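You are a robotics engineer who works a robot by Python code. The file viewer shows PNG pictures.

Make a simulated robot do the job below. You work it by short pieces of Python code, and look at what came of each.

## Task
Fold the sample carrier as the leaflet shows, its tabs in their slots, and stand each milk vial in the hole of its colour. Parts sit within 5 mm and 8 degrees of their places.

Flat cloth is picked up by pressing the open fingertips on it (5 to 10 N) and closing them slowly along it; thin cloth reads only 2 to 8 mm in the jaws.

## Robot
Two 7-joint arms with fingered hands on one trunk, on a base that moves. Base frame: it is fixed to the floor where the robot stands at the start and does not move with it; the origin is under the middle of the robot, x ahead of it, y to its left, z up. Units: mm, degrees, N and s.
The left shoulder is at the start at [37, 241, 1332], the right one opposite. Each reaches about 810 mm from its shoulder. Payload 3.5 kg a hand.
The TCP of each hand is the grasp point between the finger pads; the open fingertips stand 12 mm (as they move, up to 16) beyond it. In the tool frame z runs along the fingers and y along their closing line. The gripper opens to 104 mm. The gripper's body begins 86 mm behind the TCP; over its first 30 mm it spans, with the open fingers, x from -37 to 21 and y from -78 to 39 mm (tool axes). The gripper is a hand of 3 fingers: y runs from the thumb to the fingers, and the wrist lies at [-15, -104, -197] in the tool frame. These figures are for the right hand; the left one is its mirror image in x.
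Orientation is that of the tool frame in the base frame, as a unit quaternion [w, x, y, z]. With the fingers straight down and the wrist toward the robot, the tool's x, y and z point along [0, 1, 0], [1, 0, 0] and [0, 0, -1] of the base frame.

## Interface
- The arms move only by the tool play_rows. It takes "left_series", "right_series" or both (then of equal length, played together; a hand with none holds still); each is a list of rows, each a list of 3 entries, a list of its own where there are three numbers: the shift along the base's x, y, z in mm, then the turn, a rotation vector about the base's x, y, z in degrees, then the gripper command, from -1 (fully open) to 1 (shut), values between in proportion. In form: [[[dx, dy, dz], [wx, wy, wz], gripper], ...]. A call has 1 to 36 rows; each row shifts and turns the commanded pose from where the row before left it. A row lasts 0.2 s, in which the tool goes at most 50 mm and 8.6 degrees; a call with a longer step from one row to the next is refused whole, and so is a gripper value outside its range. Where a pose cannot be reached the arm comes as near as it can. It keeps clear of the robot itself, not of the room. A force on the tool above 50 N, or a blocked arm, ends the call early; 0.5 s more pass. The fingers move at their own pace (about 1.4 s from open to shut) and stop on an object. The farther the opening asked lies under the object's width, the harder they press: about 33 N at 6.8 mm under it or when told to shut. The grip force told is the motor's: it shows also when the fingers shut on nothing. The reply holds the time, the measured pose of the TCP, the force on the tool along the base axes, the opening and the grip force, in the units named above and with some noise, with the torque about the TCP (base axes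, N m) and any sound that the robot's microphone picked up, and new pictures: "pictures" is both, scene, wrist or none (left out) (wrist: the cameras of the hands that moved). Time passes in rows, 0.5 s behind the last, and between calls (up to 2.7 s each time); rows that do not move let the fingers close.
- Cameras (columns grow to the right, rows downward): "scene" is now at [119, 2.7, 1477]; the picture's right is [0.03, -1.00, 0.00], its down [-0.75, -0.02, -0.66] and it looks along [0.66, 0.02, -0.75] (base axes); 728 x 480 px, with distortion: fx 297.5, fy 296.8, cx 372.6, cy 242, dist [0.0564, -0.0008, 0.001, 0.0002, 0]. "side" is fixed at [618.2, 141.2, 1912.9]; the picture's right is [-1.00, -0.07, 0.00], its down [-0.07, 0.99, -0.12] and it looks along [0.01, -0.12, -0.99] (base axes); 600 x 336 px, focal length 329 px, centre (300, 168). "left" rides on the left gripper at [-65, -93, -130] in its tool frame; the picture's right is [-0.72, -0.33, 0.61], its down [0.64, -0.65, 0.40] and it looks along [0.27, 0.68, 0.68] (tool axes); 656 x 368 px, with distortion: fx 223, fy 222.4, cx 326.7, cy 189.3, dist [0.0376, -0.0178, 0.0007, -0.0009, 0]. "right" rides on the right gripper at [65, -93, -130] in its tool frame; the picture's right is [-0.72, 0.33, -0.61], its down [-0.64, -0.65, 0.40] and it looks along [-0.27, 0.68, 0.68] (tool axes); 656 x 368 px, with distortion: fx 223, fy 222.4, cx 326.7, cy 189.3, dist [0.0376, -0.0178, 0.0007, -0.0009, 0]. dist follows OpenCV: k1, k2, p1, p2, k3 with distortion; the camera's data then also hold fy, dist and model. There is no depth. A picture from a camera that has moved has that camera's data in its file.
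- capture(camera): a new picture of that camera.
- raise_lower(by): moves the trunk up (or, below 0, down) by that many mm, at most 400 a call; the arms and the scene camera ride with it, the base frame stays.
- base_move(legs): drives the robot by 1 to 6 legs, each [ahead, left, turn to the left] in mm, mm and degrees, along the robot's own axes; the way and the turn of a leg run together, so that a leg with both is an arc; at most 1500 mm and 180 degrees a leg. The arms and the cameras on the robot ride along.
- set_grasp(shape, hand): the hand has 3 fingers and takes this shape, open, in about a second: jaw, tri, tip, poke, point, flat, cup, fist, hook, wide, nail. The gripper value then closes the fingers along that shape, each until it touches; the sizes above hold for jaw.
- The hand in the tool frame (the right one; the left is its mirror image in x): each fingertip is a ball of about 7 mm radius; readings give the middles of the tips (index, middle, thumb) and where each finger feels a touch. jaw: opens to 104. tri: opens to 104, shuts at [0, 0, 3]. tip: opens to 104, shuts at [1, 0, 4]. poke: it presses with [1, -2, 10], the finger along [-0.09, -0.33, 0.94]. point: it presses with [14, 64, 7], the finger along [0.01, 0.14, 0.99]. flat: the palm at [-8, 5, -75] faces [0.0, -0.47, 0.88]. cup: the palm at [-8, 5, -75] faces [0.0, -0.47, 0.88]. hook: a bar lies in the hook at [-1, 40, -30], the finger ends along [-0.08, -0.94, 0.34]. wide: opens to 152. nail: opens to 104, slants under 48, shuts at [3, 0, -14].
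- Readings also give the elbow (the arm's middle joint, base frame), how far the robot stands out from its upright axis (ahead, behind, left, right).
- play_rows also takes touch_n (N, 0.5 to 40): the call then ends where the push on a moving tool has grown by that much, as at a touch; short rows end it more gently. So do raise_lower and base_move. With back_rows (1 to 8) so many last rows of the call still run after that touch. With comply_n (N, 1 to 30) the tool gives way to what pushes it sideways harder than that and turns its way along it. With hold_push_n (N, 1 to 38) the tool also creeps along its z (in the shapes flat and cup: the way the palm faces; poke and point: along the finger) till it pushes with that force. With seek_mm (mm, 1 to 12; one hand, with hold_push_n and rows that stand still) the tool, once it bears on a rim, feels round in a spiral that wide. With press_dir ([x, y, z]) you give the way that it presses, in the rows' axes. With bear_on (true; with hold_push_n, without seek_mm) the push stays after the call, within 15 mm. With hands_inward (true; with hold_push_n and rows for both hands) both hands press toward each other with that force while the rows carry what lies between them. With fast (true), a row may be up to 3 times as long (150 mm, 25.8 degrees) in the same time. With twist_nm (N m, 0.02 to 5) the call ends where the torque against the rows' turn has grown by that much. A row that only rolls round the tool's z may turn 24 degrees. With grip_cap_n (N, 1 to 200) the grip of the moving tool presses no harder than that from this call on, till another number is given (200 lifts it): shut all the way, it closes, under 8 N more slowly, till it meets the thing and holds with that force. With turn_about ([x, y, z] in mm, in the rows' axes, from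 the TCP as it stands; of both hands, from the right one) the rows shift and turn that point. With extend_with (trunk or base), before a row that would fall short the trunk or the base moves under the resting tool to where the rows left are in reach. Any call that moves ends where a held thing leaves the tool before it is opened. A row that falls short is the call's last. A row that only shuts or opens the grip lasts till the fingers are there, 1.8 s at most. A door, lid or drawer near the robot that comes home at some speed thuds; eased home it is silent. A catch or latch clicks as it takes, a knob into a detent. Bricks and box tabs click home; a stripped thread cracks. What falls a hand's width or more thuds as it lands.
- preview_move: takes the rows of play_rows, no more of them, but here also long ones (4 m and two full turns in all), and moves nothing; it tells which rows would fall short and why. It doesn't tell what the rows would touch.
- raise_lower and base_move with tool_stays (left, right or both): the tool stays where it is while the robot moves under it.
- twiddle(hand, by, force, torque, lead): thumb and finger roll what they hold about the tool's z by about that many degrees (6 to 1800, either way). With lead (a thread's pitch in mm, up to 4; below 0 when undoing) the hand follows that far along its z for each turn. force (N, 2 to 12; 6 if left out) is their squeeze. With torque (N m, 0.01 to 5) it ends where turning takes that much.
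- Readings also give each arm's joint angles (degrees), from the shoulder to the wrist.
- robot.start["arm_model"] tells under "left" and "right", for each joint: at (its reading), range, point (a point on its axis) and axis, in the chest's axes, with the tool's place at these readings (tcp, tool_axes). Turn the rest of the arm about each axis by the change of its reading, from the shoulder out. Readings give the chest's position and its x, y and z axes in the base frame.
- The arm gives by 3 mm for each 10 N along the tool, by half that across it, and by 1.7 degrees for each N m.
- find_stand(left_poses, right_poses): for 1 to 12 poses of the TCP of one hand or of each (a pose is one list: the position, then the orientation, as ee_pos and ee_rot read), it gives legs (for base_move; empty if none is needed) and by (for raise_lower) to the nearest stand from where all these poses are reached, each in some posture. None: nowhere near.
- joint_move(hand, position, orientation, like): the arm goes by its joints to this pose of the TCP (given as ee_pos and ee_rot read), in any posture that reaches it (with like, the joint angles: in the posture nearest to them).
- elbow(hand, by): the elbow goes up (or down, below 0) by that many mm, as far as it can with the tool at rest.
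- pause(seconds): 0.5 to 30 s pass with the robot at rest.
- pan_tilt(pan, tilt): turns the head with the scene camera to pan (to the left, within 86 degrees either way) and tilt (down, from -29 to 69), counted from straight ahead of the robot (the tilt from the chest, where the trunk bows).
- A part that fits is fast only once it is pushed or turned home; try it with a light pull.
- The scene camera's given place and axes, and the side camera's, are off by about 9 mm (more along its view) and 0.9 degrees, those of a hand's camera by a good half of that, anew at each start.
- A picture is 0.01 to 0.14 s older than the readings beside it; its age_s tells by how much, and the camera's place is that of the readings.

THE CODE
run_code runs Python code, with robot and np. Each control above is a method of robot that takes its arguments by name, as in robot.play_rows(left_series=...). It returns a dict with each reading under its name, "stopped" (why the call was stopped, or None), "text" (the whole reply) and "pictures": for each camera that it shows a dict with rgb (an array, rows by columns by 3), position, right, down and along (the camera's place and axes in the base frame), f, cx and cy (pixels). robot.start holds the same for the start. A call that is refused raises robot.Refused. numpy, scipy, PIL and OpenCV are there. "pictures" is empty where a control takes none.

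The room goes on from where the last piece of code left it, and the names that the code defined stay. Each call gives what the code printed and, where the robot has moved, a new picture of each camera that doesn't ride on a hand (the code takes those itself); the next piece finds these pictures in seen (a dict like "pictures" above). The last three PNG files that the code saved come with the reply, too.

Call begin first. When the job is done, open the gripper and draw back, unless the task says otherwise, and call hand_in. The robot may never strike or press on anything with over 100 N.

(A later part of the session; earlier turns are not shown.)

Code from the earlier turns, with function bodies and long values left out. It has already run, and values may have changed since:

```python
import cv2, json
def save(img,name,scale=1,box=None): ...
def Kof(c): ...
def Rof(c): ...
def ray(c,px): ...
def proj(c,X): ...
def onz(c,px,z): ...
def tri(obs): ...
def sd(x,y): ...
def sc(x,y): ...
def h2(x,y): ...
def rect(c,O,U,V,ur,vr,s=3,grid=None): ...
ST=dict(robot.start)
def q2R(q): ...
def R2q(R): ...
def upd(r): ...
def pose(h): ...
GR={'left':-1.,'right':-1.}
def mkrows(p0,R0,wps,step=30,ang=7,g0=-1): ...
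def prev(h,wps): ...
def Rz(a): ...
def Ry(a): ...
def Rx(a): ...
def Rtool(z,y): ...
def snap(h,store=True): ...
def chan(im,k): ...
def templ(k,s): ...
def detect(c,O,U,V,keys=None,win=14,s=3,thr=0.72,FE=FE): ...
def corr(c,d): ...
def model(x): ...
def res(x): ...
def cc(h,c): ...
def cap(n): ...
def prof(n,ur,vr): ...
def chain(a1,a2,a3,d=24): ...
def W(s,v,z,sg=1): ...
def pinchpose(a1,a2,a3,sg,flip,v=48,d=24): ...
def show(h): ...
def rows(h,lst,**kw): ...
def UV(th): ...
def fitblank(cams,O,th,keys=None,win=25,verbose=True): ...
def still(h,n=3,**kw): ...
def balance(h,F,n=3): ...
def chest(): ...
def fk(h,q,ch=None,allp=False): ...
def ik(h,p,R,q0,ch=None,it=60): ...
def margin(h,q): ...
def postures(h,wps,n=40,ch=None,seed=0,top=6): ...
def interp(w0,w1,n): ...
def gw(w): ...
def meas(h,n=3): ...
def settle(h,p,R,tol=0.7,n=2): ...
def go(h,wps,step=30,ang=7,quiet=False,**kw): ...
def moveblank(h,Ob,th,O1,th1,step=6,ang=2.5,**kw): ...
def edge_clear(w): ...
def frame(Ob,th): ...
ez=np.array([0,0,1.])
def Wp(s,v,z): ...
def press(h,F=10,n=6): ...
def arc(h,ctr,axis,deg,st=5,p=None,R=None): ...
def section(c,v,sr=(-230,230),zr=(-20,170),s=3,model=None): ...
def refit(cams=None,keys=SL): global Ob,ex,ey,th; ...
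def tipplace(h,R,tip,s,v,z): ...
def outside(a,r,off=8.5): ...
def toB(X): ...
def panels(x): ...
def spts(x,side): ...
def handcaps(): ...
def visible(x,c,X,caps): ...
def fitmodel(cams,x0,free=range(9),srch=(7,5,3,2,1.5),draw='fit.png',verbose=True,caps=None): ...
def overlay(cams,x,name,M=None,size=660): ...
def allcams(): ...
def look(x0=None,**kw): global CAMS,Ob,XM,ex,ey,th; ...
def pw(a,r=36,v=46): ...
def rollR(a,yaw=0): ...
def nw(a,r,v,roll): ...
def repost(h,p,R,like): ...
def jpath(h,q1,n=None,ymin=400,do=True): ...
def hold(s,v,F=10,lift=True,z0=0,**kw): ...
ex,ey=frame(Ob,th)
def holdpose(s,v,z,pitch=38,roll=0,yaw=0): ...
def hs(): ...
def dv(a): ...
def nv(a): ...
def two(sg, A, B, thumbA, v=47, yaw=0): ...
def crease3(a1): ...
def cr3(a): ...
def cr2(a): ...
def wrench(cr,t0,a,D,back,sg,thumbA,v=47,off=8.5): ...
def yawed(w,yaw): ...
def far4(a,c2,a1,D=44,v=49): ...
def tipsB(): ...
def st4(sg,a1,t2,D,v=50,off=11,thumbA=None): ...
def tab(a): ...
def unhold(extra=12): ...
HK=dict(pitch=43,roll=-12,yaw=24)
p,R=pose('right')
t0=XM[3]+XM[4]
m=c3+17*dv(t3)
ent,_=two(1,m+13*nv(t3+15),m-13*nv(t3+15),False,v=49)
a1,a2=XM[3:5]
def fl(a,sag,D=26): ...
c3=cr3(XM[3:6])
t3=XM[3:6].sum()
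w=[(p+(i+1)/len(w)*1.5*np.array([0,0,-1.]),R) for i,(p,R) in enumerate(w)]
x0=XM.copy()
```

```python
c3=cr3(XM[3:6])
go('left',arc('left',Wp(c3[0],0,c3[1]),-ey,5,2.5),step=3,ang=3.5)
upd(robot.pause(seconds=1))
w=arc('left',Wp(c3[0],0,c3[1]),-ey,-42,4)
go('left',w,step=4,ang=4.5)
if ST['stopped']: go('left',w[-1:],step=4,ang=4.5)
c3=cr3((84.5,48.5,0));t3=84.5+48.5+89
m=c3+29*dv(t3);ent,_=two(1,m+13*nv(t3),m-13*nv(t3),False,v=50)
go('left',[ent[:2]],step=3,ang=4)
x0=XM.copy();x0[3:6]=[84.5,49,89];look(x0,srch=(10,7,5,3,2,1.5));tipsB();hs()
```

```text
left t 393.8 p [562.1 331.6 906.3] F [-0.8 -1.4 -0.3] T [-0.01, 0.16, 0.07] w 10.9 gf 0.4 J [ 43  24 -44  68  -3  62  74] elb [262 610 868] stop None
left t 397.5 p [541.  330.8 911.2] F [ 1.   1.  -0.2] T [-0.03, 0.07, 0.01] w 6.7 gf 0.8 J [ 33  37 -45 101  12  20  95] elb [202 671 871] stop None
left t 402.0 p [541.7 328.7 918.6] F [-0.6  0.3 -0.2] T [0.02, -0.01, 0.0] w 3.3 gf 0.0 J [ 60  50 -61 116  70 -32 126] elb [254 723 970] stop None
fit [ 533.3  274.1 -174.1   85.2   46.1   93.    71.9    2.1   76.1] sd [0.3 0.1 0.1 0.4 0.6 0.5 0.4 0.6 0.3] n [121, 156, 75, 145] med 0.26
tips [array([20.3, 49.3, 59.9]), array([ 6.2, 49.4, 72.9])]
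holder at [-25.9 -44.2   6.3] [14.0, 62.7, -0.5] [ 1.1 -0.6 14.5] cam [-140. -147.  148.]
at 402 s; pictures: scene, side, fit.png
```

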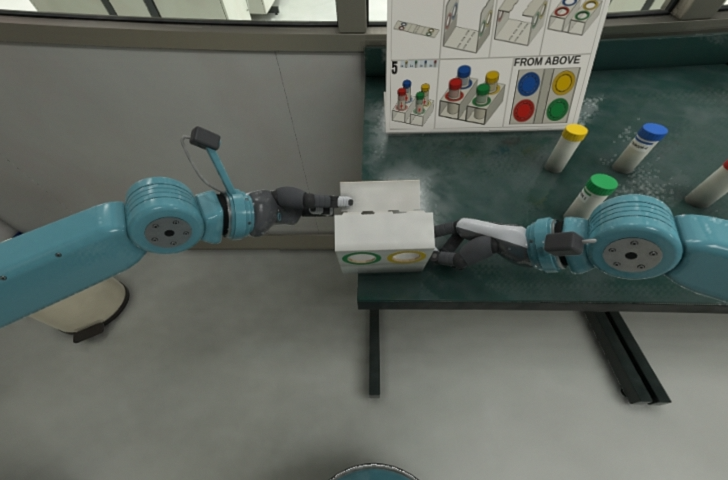

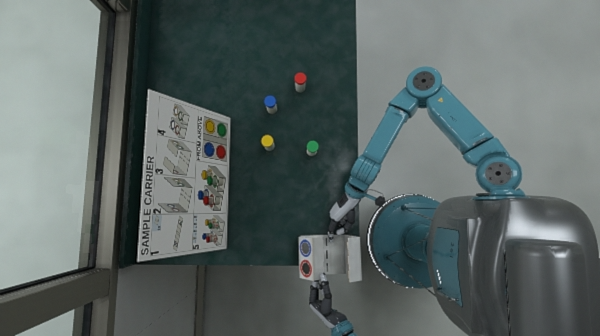

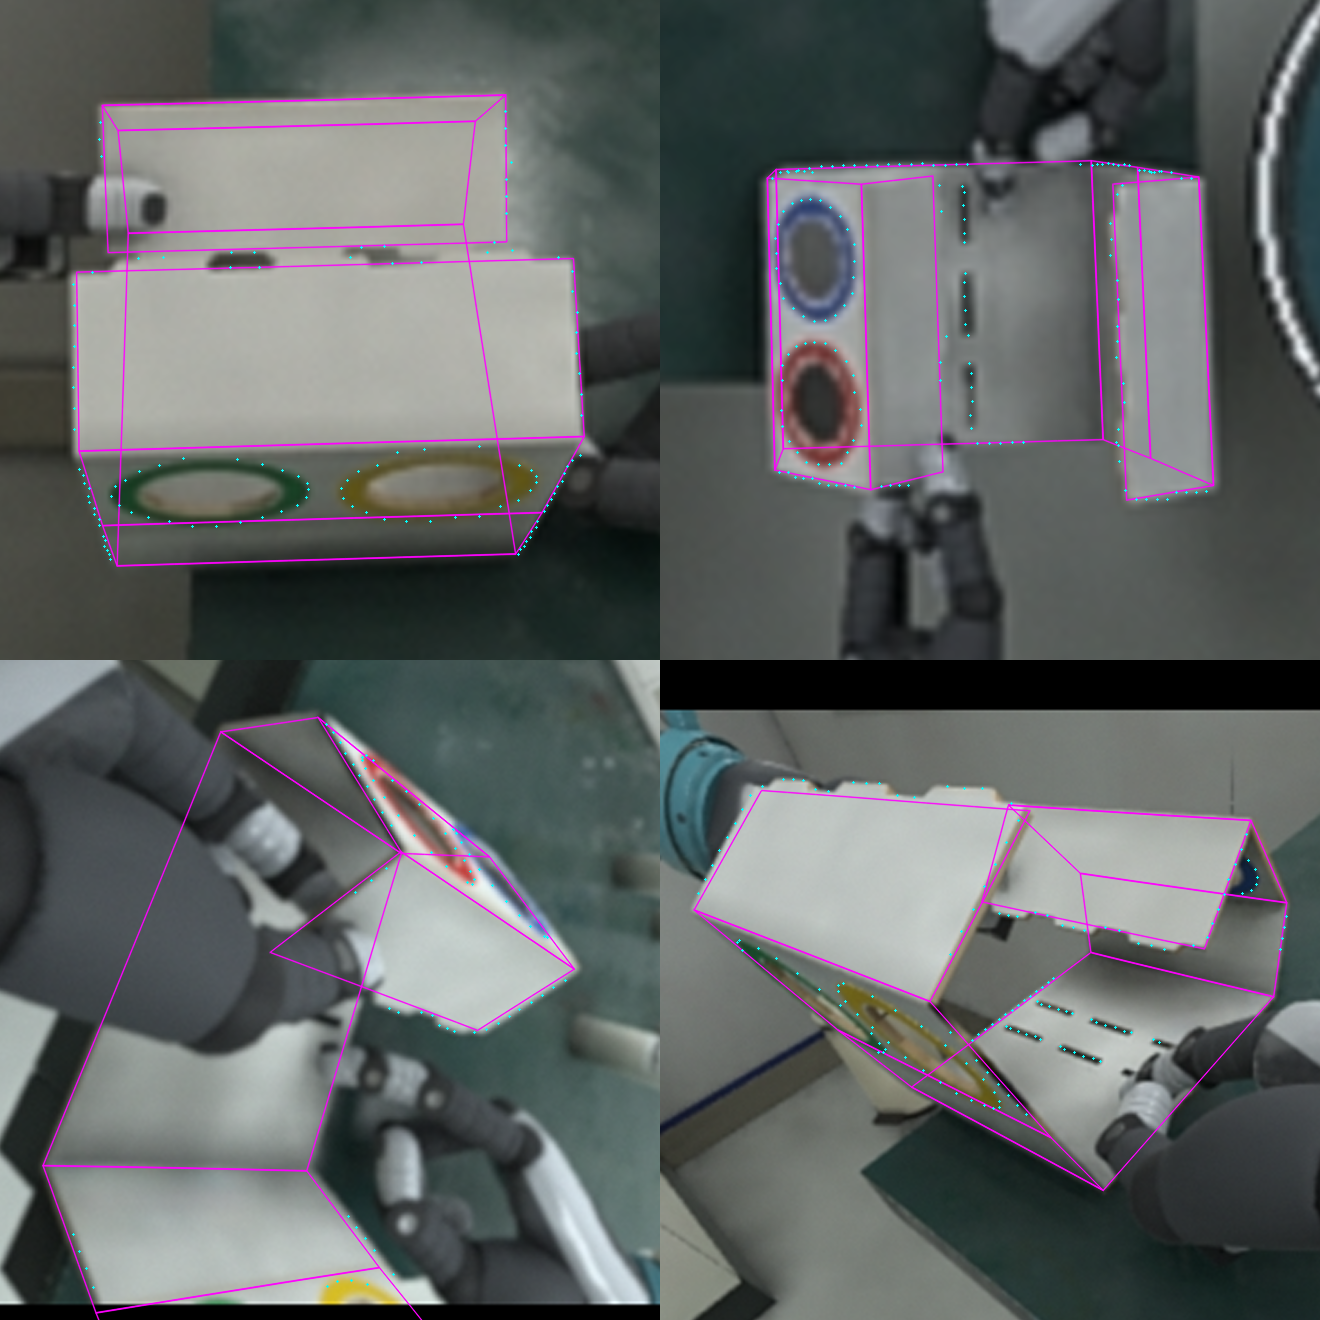

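```python
rows('left',[[[0,0,0],[0,0,0],1]]*3,grip_cap_n=12);print(ST['left_fingertips'],ST.get('left_touch'))
look(XM,draw=None);tipsB()
def flapframe(a,sg):
    c3=cr3(a);t=np.radians(sum(a));d=sg*np.cos(t)*ex+np.sin(t)*ez;n=-sg*np.sin(t)*ex+np.cos(t)*ez
    return Wp(sg*c3[0],0,c3[1]),np.array([d,np.cross(n,d),n]).T
def carry(sg,a0,a1,n=None):
    a0=np.array(a0,float);a1=np.array(a1,float);p,R=pose('left');o0,F0=flapframe(a0,sg)
    n=n or max(1,int(np.abs(a1-a0).max()/2.5+0.99));w=[]
    for t in np.linspace(0,1,n+1)[1:]:
        o,F=flapframe(a0+(a1-a0)*t,sg);Q=F@F0.T;w.append((o+Q@(p-o0),Q@R))
    return w
tg=(88,80,97);print(tab(tg))
w=carry(1,XM[3:6],tg);print(prev('left',w[::5]+w[-1:]))
go('left',w,step=5,ang=4);hs();print(ST['left_fingertips'])
x0=XM.copy();x0[3:6]=tg;look(x0);tipsB();print('tab',tab(XM[3:6]))
```

```text
left t 403.4 p [541.7 328.6 918.4] F [-0.6 -0.1  0. ] T [0.02, 0.04, 0.0] w 0.0 gf 11.8 J [ 60  50 -61 116  70 -32 126] elb [254 722 967] stop None
[[-2.9, 5.7, 3.8], [8.6, -2.9, -52.5], [-0.9, -6.2, 2.9]] [[-1.8, 1.6, 3.7], None, [-1.0, -1.3, 3.5]]
fit [ 533.4  274.1 -174.1   84.6   46.3   94.9   72.     1.9   76.1] sd [0.3 0.1 0.1 0.5 0.6 0.5 0.4 0.6 0.3] n [124, 158, 71, 145] med 0.26
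tips [array([19.9, 49.6, 62.7]), array([10.4, 50.5, 70.2])]
[10.8  9.2]
every row is in reach
left fingertips at the last pose, as now bent (base frame): [[546.0, 325.0, 880.0], [529.0, 379.0, 869.0], [534.0, 325.0, 880.0]]
left t 406.7 p [538.2 329.1 877.1] F [-1.2 -1.5  0.8] T [-0.02, -0.01, -0.02] w 0.0 gf 12.2 J [ 40  45 -56 109  36  -2 109] elb [210 700 908] stop None
holder at [-26.1 -44.2   6.2] [14.0, 62.7, -0.5] [ 0.3  0.4 13.9] cam [-140. -147.  148.]
[[-2.9, 5.7, 3.8], [9.3, -2.5, -58.7], [-1.2, -7.6, 2.8]]
fit [ 532.9  274.5 -174.2   94.5   74.2  105.4   72.2    2.2   76. ] sd [0.2 0.1 0.1 0.3 0.4 0.5 0.3 0.5 0.2] n [178, 141, 72, 182] med 0.25
tips [array([16.9, 50.1, 25.8]), array([ 3.5, 51. , 26. ])]
tab [12.9  8.3]
at 407 s; pictures: scene, side, fit.png
```

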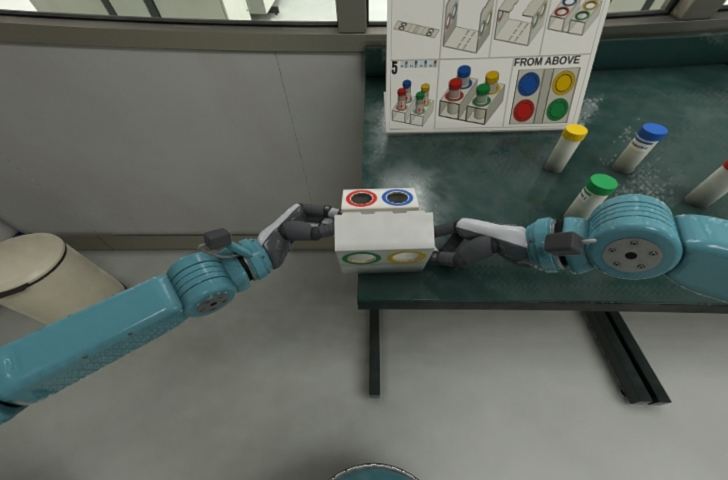

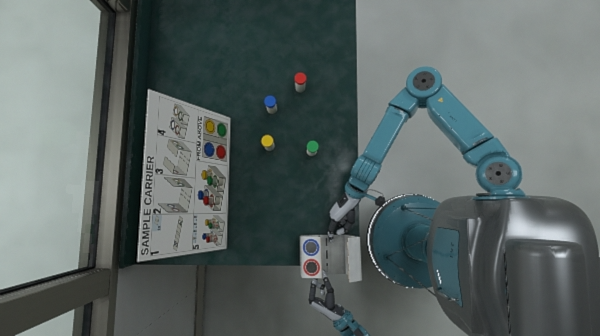

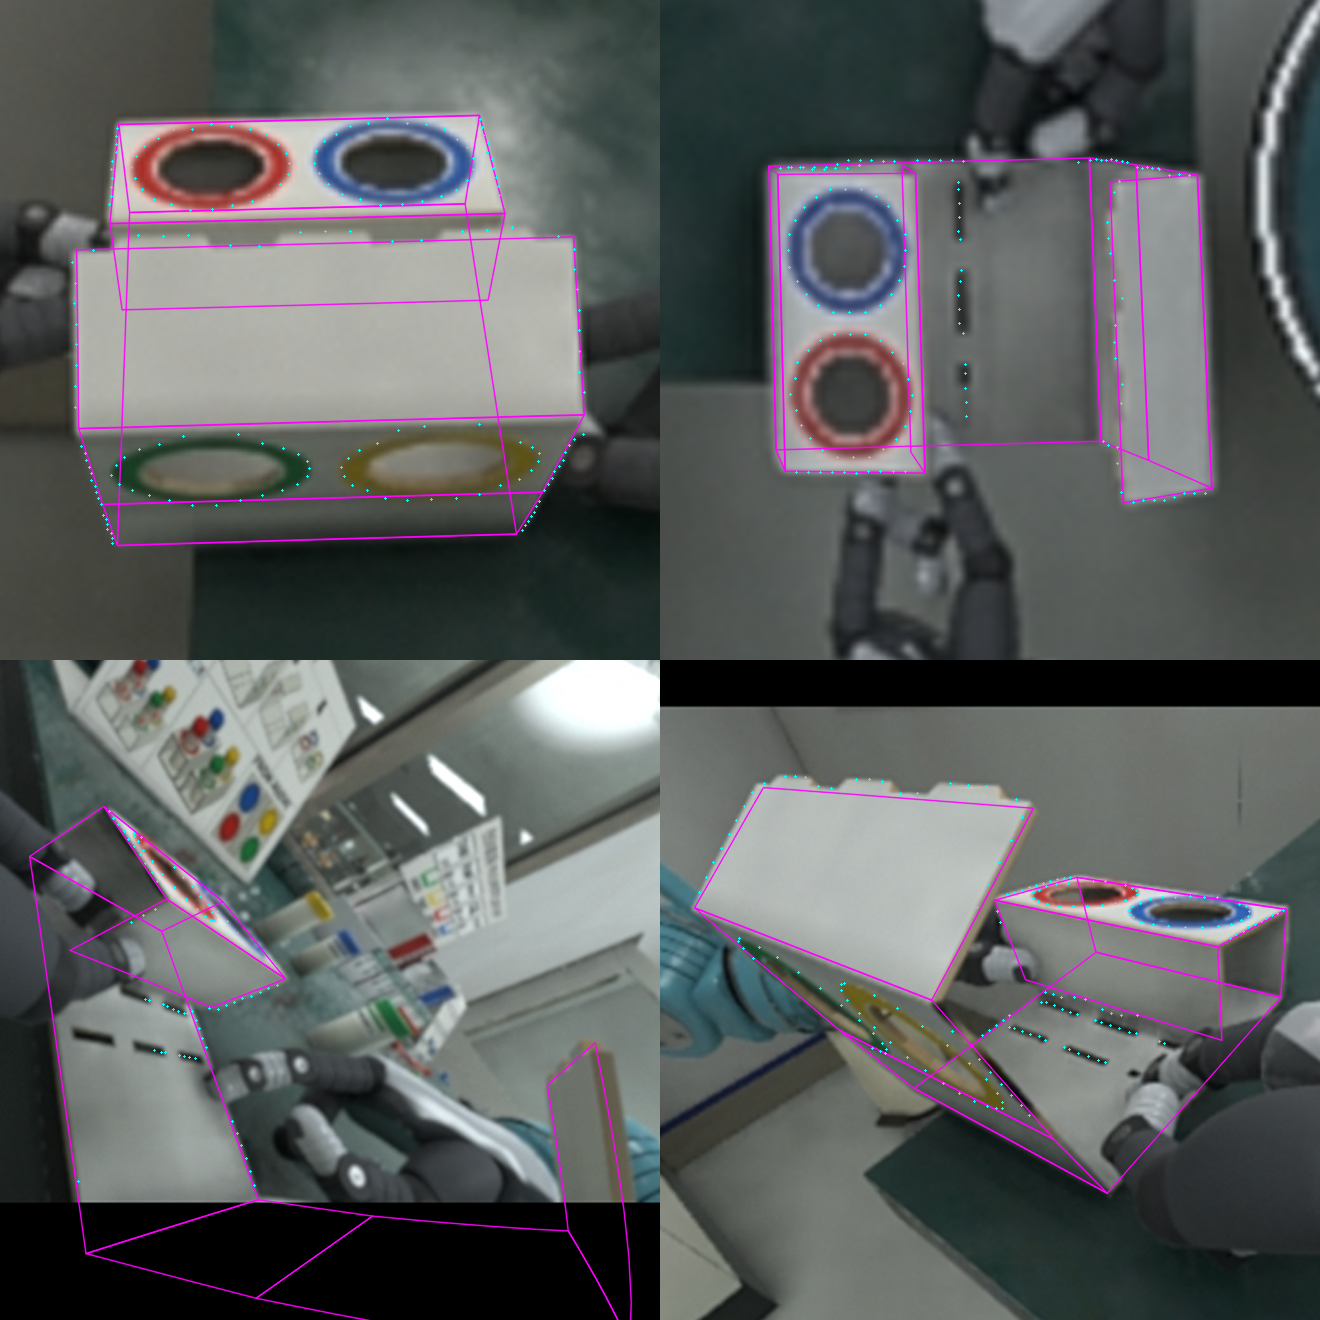

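```python
p,R=pose('left');go('left',[(p+[0,0,-6],R)],step=1.5)
x0=XM.copy();x0[3:6]+=[0,6,-6];look(x0,draw=None);tipsB();print('tab',tab(XM[3:6]))
def zoom(c,X,half=45,sc=7):
    q=proj(c,X);A=np.array([[sc,0,half*sc-sc*q[0]],[0,sc,half*sc-sc*q[1]]],float)
    return cv2.warpAffine(c['rgb'],A,(2*half*sc,2*half*sc),flags=cv2.INTER_CUBIC)
save(np.hstack([zoom(CAMS[2],Wp(12,0,8),55,6),zoom(CAMS[3],Wp(12,-10,8),55,6)]),'a.png')
```

```text
left t 408.0 p [539.8 327.5 872.4] F [-1.5 -0.4  0.2] T [0.01, 0.02, -0.01] w 0.0 gf 11.9 J [ 40  45 -56 108  36  -2 109] elb [212 705 906] stop None
fit [ 532.8  274.5 -174.2   94.5   80.2  100.6   72.2    2.3   75.9] sd [0.2 0.1 0.1 0.4 0.4 0.5 0.3 0.5 0.3] n [170, 143, 93, 183] med 0.25
tips [array([18.5, 48.2, 21.1]), array([ 5.1, 49.1, 21.3])]
tab [13.   2.4]
at 408 s; pictures: scene, side, a.png
```

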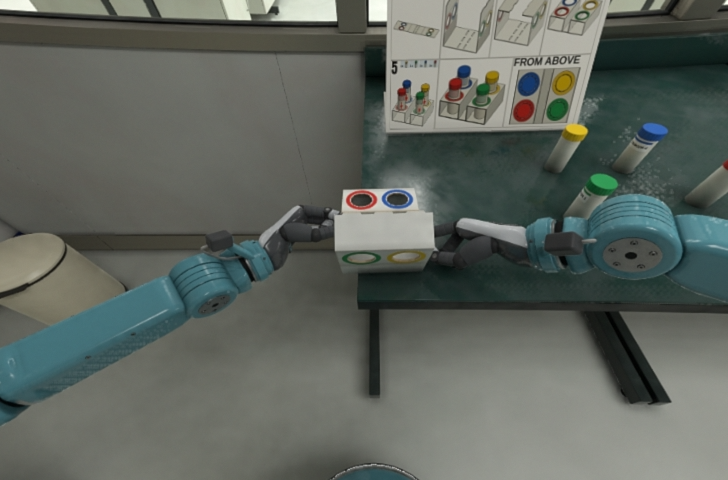

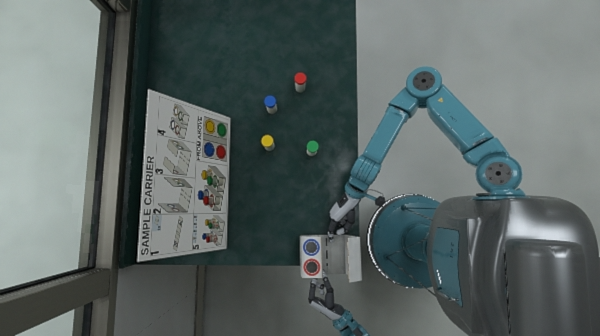

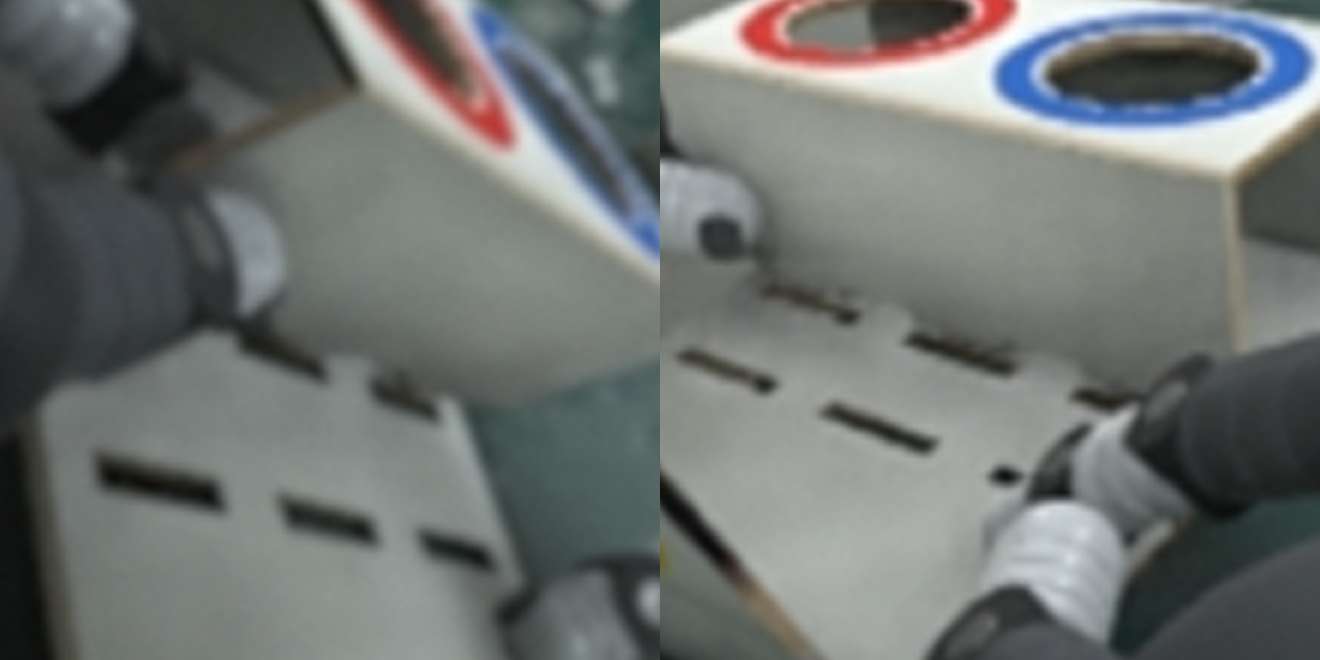

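```python
p,R=pose('left');r=go('left',[(p+[0,0,-2.5]-0.5*ex,R),(p+[0,0,-8]-0.5*ex,R)],step=1,touch_n=5)
print([k for k in r if 'sound' in k.lower() or 'hear' in k.lower()])
x0=XM.copy();x0[3:6]+=[0,5,-5];look(x0,draw=None);tipsB();print('tab',tab(XM[3:6]))
save(np.hstack([zoom(CAMS[2],Wp(12,0,8),55,6),zoom(CAMS[3],Wp(12,-10,8),55,6)]),'a.png')
```

```text
>> ['heard: click, click, click']
left t 410.3 p [537.3 328.1 865.1] F [-2.1  0.1  3. ] T [-0.02, -0.04, 0.02] w 0.0 gf 11.8 J [ 40  45 -57 107  36   0 108] elb [208 701 904] stop None
['heard']
fit [ 533.5  274.5 -174.2   98.    78.6  101.7   71.9    2.7   73.8] sd [0.3 0.1 0.1 0.4 0.5 0.8 0.4 0.5 0.3] n [162, 156, 86, 170] med 0.25
tips [array([14.7, 49. , 14.4]), array([ 2.4, 49.9, 14.9])]
tab [12.5  0.5]
at 410 s; pictures: scene, side, a.png
```

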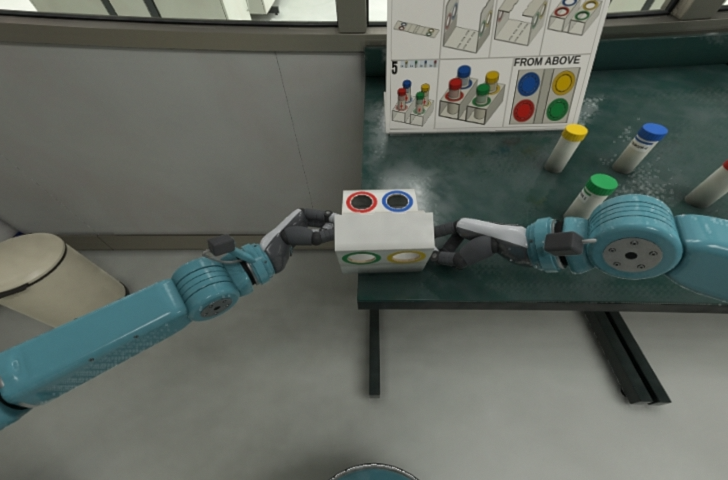

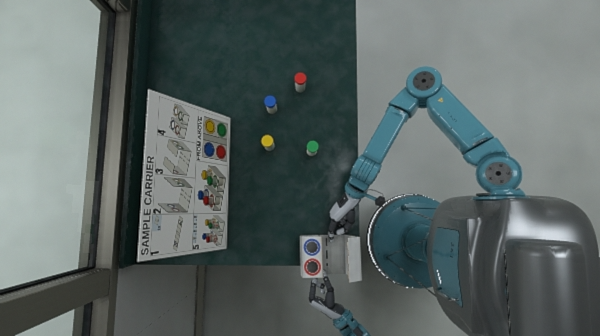

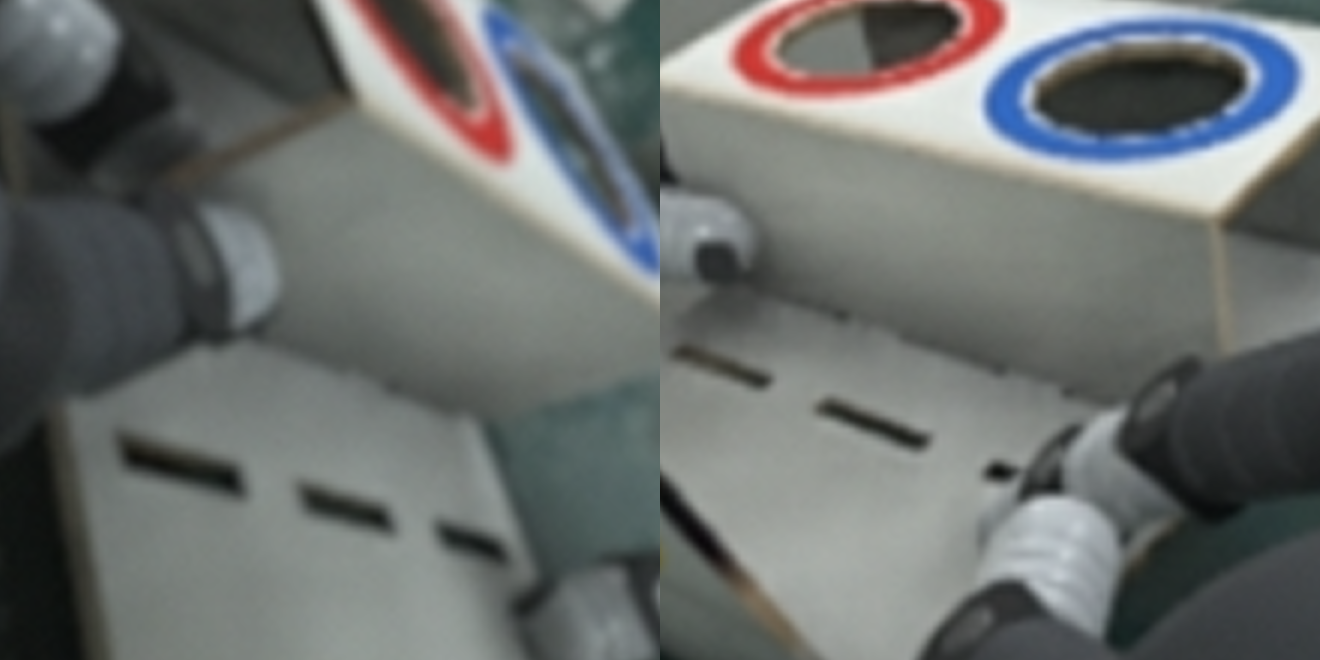

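```python
rows('left',[[list(0.5*ex),[0,0,0],1]]*4+[[[0,0,0],[0,0,0],1]]*3,hold_push_n=6,press_dir=[0,0,-1])
look(XM,draw=None);tipsB();print('tab',tab(XM[3:6]))
p,R=pose('left');go('left',[(p+[0,0,1.5],R)],step=1)
rows('left',[[[0,0,0],[0,0,0],gw(14)]]*3)
p,R=pose('left');go('left',[(p+[0,0,4],R),(p+[0,0,4]+50*ey,R)],step=6)
look(XM);print('tab',tab(XM[3:6]));hs()
save(np.hstack([section(CAMS[2],60,(-30,100),(-15,70),s=5,model=[(1,XM[3:6])]),section(CAMS[3],-60,(-30,100),(-15,70),s=5,model=[(1,XM[3:6])])]),'c.png')
```

```text
left t 411.9 p [540.  328.7 864.7] F [-3.8 -1.1  4.6] T [0.01, -0.05, 0.0] w 0.0 gf 12.3 J [ 41  45 -58 106  36   0 108] elb [211 699 904] stop None
fit [ 533.6  274.6 -174.6   99.    80.5   96.6   72.5    1.8   74.1] sd [0.2 0.1 0.1 0.3 0.4 1.7 0.3 0.5 0.3] n [155, 153, 94, 161] med 0.25
tips [array([16.7, 48.9, 13.9]), array([ 3.8, 50.5, 14.6])]
tab [ 9.9 -2.8]
left t 412.4 p [540.3 328.7 864.8] F [-3.4 -2.6  3.8] T [-0.02, -0.07, 0.01] w 0.0 gf 12.3 J [ 41  45 -58 106  36   0 108] elb [211 699 904] stop None
left t 414.9 p [540.4 328.6 864.3] F [-0.1  0.4  0. ] T [0.0, 0.03, 0.0] w 14.9 gf 0.1 J [ 40  45 -58 106  36   0 108] elb [211 699 904] stop None
left t 417.3 p [537.  378.3 866.4] F [-0.3 -0.3  0.5] T [0.01, -0.01, 0.0] w 14.8 gf 0.1 J [ 46  54 -64 106  38   9 113] elb [204 736 944] stop None
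fit [ 534.   274.5 -174.8   99.5   79.4   99.3   72.     2.5   74. ] sd [0.2 0.1 0.1 0.3 0.4 1.1 0.3 0.5 0.3] n [159, 157, 110, 164] med 0.25
tab [11.2 -2. ]
holder at [-26.5 -44.2   5.8] [14.1, 62.2, 0.4] [ 1.5  0.3 13.6] cam [-139. -148.  148.]
at 417 s; pictures: scene, side, fit.png, c.png
```

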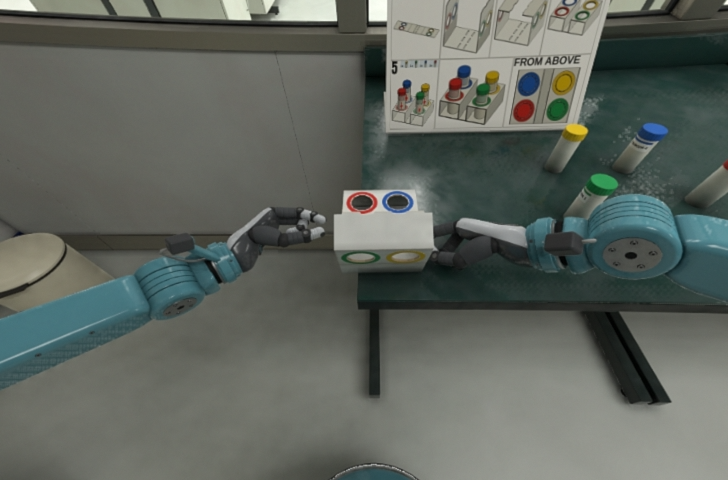

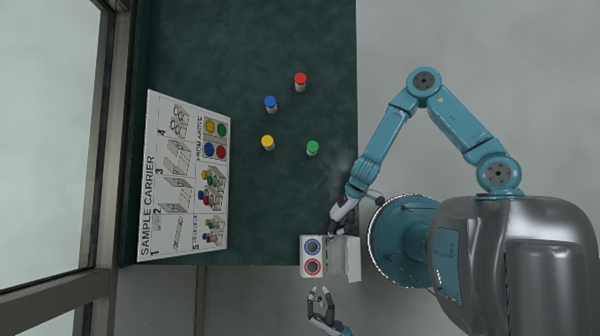

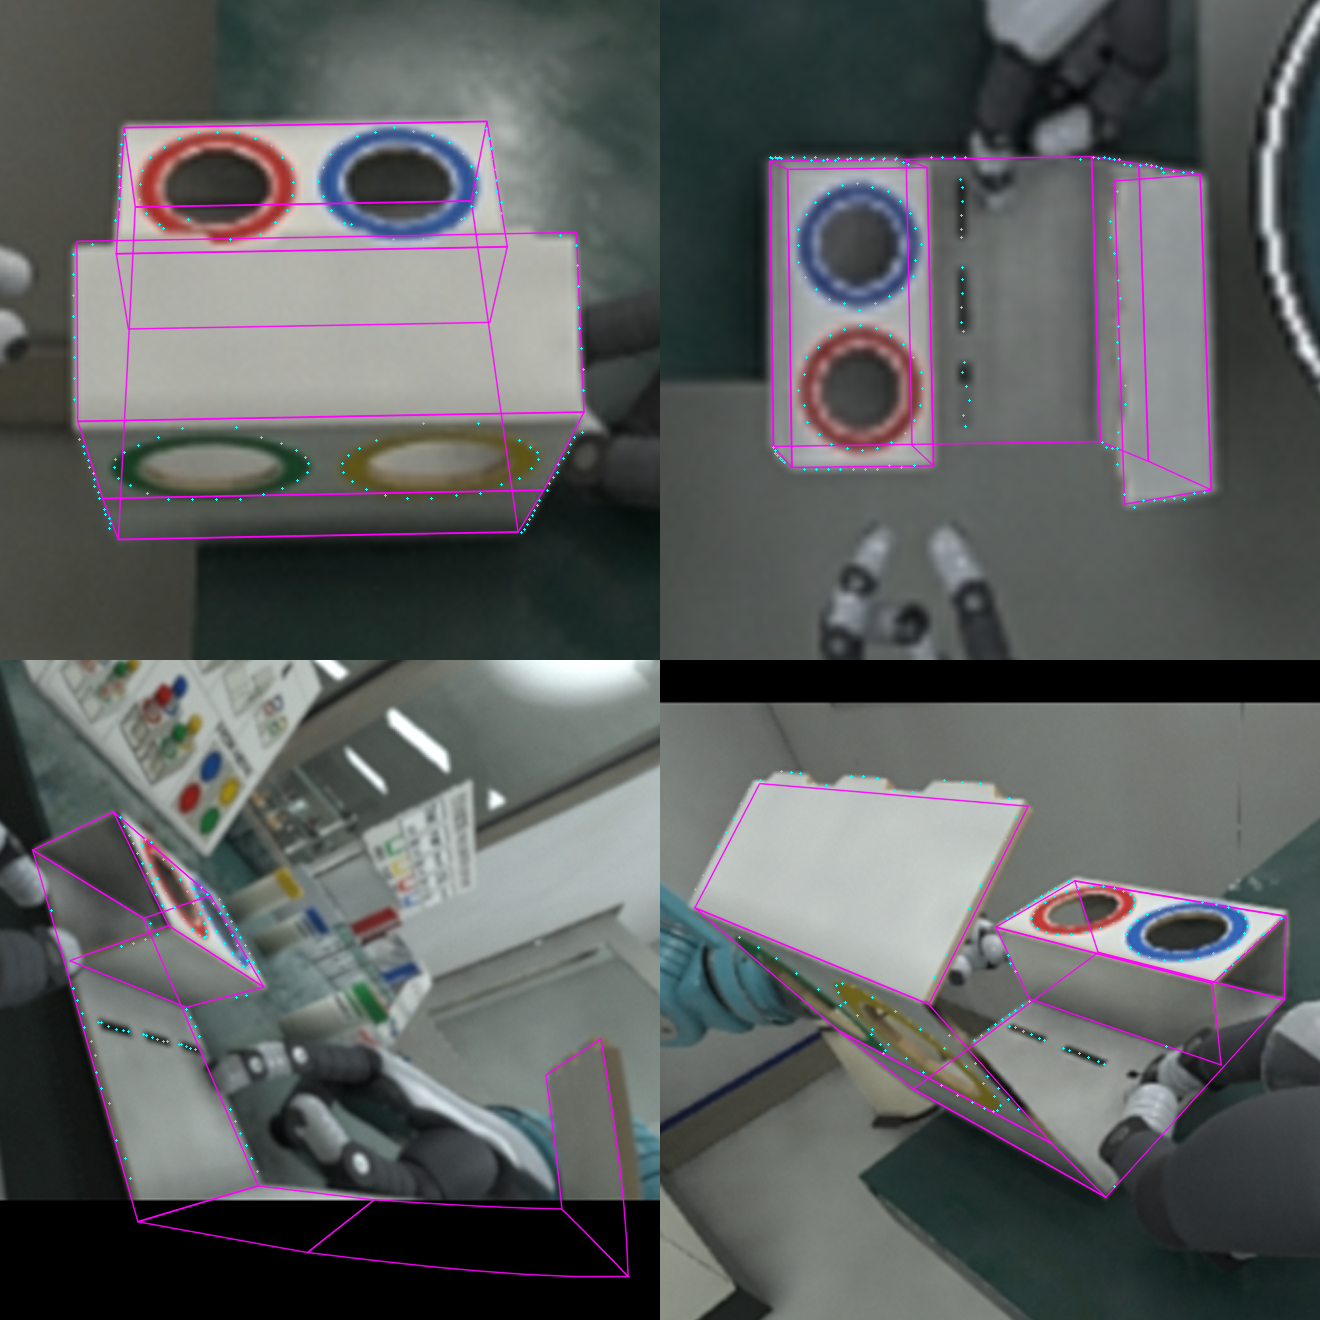

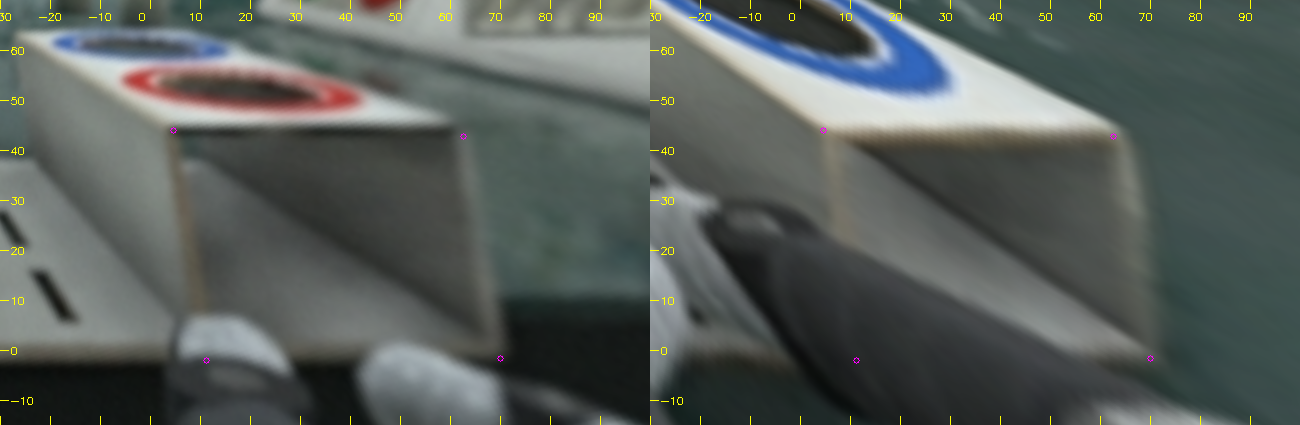

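```python
def diag(delta,sg=1,thumbIn=True,clear=0):
    d=np.radians(delta);zt=36*np.cos(d)
    T=np.array([12.3-(zt+1.5)*np.tan(d)-8.5/np.cos(d)-clear,zt]);I=np.array([70-5.5*np.tan(d)+8.5/np.cos(d)+clear,4.5])
    w,D=two(sg,T,I,thumbIn,v=49);return w,D
w0,D=diag(9.5,clear=4);print(D,[diag(d)[1].round(1) for d in(9.5,0,-10,-15,-23)])
print(prev('left',[(w0[0]+45*ey,w0[1]),w0[:2],diag(-23)[0][:2]]))
go('left',[(w0[0]+45*ey,w0[1],w0[2])],step=6,ang=4);still('left',3);print(ST['left_fingertips'])
go('left',[(w0[0]+22*ey,w0[1])],step=6,quiet=True)
go('left',[w0[:2]],step=4,touch_n=3);tipsB()
def squeeze(ds,sg=1,thumbIn=True):
    for d in ds:
        w,D=diag(d,sg,thumbIn);p,R=pose('left');rw=mkrows(p,R,[w],30,7,GR['left'])
        upd(robot.play_rows(left_series=rw+[[[0,0,0],[0,0,0],w[2]]]));GR['left']=w[2]
        print(d,'w',ST['left_gripper_width'],'cmd',round(D-15.3,1),'gf',ST['left_finger_force'],'F',ST['left_force'],'T',ST['left_wrist_torque'],[l for l in ST['text'].split('\n') if 'heard' in l or 'stopped' in l])
squeeze([9,2,-5,-12])
x0=XM.copy();x0[3:6]=[80,100,80];look(x0);tipsB();print('tab',tab(XM[3:6]))
```

```text
93.4995698334994 [np.float64(86.0), np.float64(81.1), np.float64(76.0), np.float64(73.6), np.float64(69.9)]
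every row is in reach
left fingertips at the last pose, as now bent (base frame): [[592.0, 328.0, 867.0], [567.0, 377.0, 866.0], [565.0, 327.0, 878.0]]
left t 418.7 p [564.  374.4 873.9] F [ 0.8  0.7 -0.4] T [0.02, 0.0, -0.01] w 79.5 gf 0.0 J [ 64  55 -80 104  43   5 125] elb [245 738 984] stop None
left t 419.3 p [564.1 374.3 874. ] F [-0.5 -0.6  0.4] T [0.03, -0.02, -0.01] w 79.5 gf 0.0 J [ 64  55 -80 104  43   5 125] elb [245 738 984] stop None
[[0.5, 45.1, 3.8], [8.4, -3.6, -47.4], [-0.3, -48.4, 4.0]]
left t 422.1 p [567.1 331.7 871.1] F [ 1.2 -0.6  0.5] T [-0.01, 0.0, 0.02] w 79.6 gf 0.0 J [ 58  48 -72 104  42  -3 122] elb [255 712 950] stop None
tips [array([80.4, 50.1,  2. ]), array([-7.3, 50.1, 34.3])]
9 w 67.5 cmd 70.4 gf 0.8 F [0.8, -0.2, -0.4] T [0.01, -0.05, 0.03] []
2 w 68.7 cmd 66.8 gf 0.1 F [-1.3, 0.0, 0.6] T [-0.03, -0.08, 0.0] []
-5 w 63.5 cmd 63.2 gf 4.6 F [-0.5, -1.7, 0.1] T [0.0, -0.05, -0.02] ['heard: click, click, click']
-12 w 62.0 cmd 59.7 gf 10.0 F [-2.8, 0.2, 1.8] T [-0.01, -0.18, -0.07] []
fit [ 534.4  274.7 -174.9   91.6   86.    99.1   71.7    2.8   73.8] sd [0.1 0.1 0.1 0.3 0.3 0.8 0.3 0.5 0.3] n [166, 141, 88, 177] med 0.25
tips [array([76.2, 50.4,  6.4]), array([ 6.2, 50.6, 36.8])]
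tab [16.3 -0.3]
at 427 s; pictures: scene, side, fit.png
```

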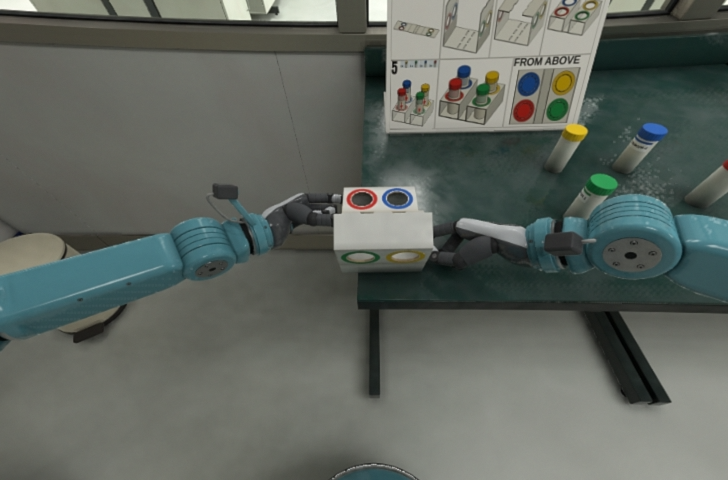

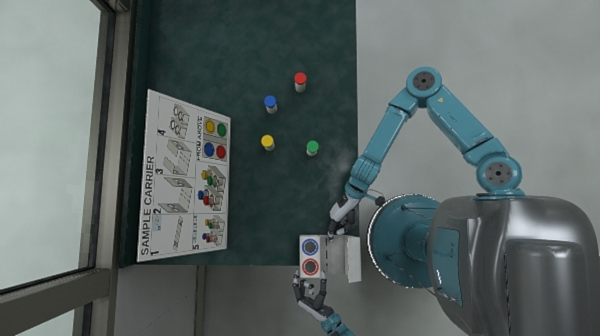

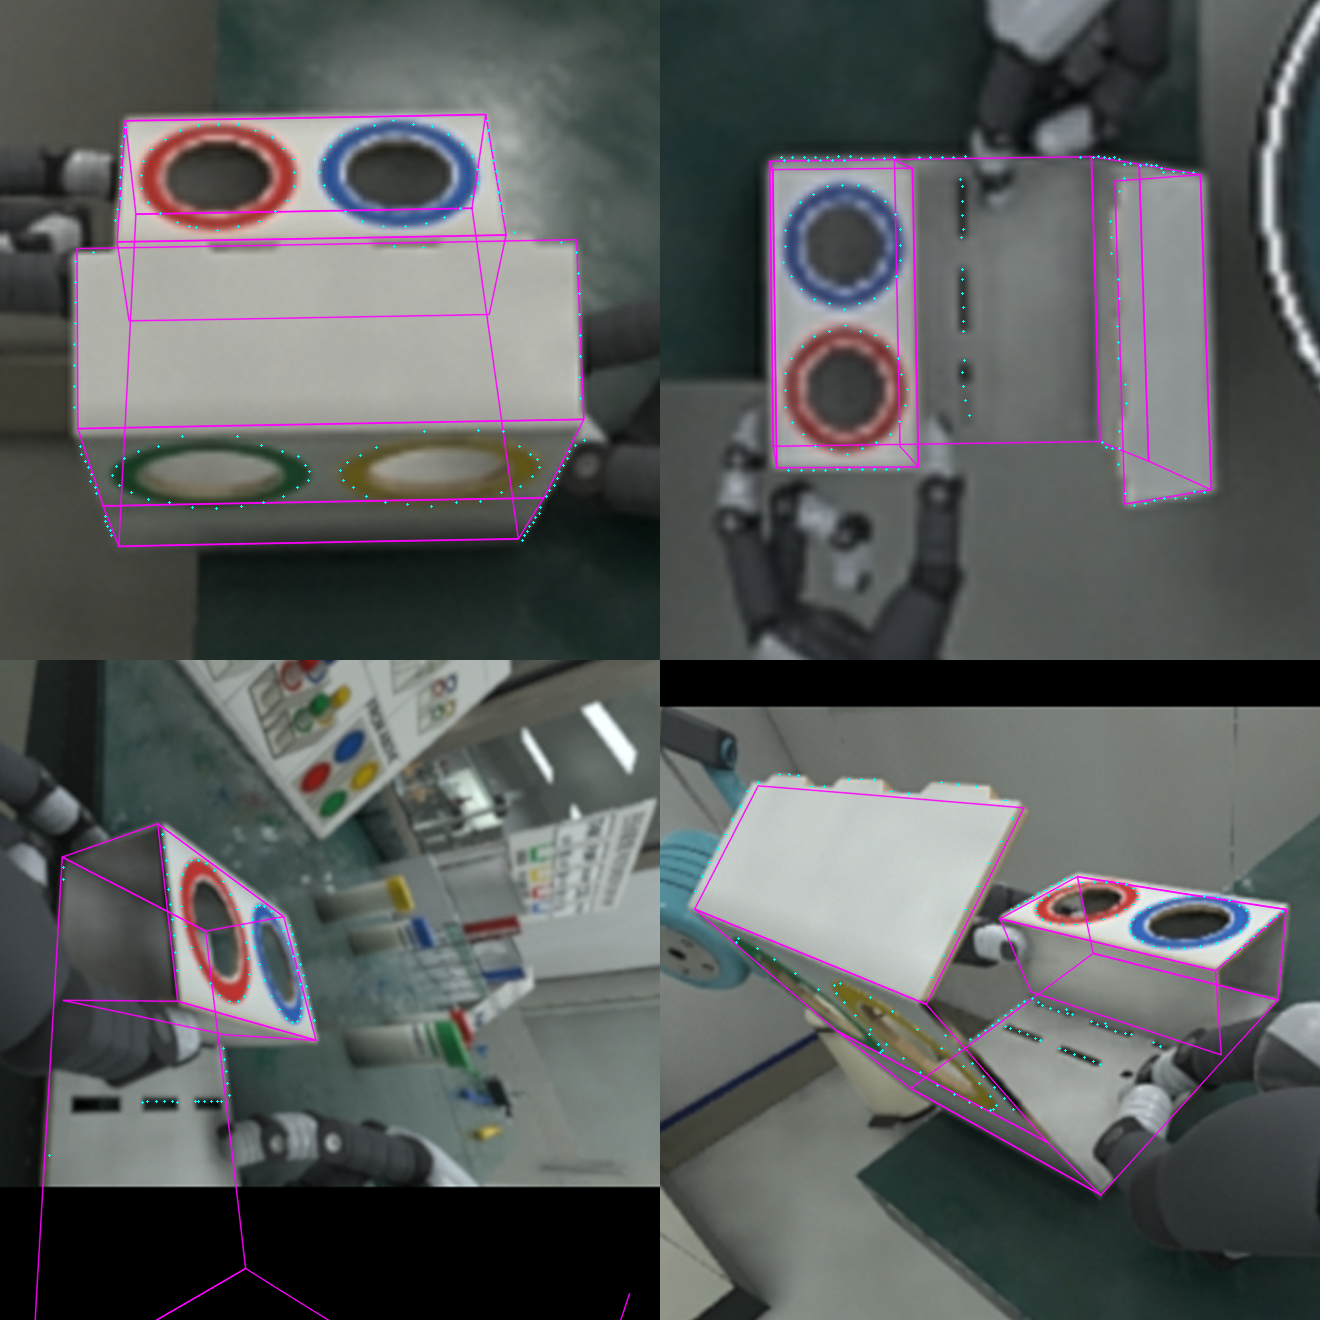

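```python
save(np.hstack([zoom(CAMS[2],Wp(12,30,8),66,5),zoom(CAMS[3],Wp(12,-10,8),55,6)]),'a.png')
save(np.hstack([section(CAMS[2],60,(-30,100),(-15,70),s=5,model=[(1,XM[3:6])]),section(CAMS[3],-60,(-30,100),(-15,70),s=5,model=[(1,XM[3:6])])]),'c.png')
print(ST['left_fingertips'],ST.get('left_touch'))
```

```text
[[0.3, 34.0, 3.6], [9.8, -1.6, -58.3], [0.9, -42.4, 3.4]] [[1.2, 30.0, 3.9], None, [-1.2, -38.3, 2.6]]
at 427 s; pictures: a.png, c.png
```

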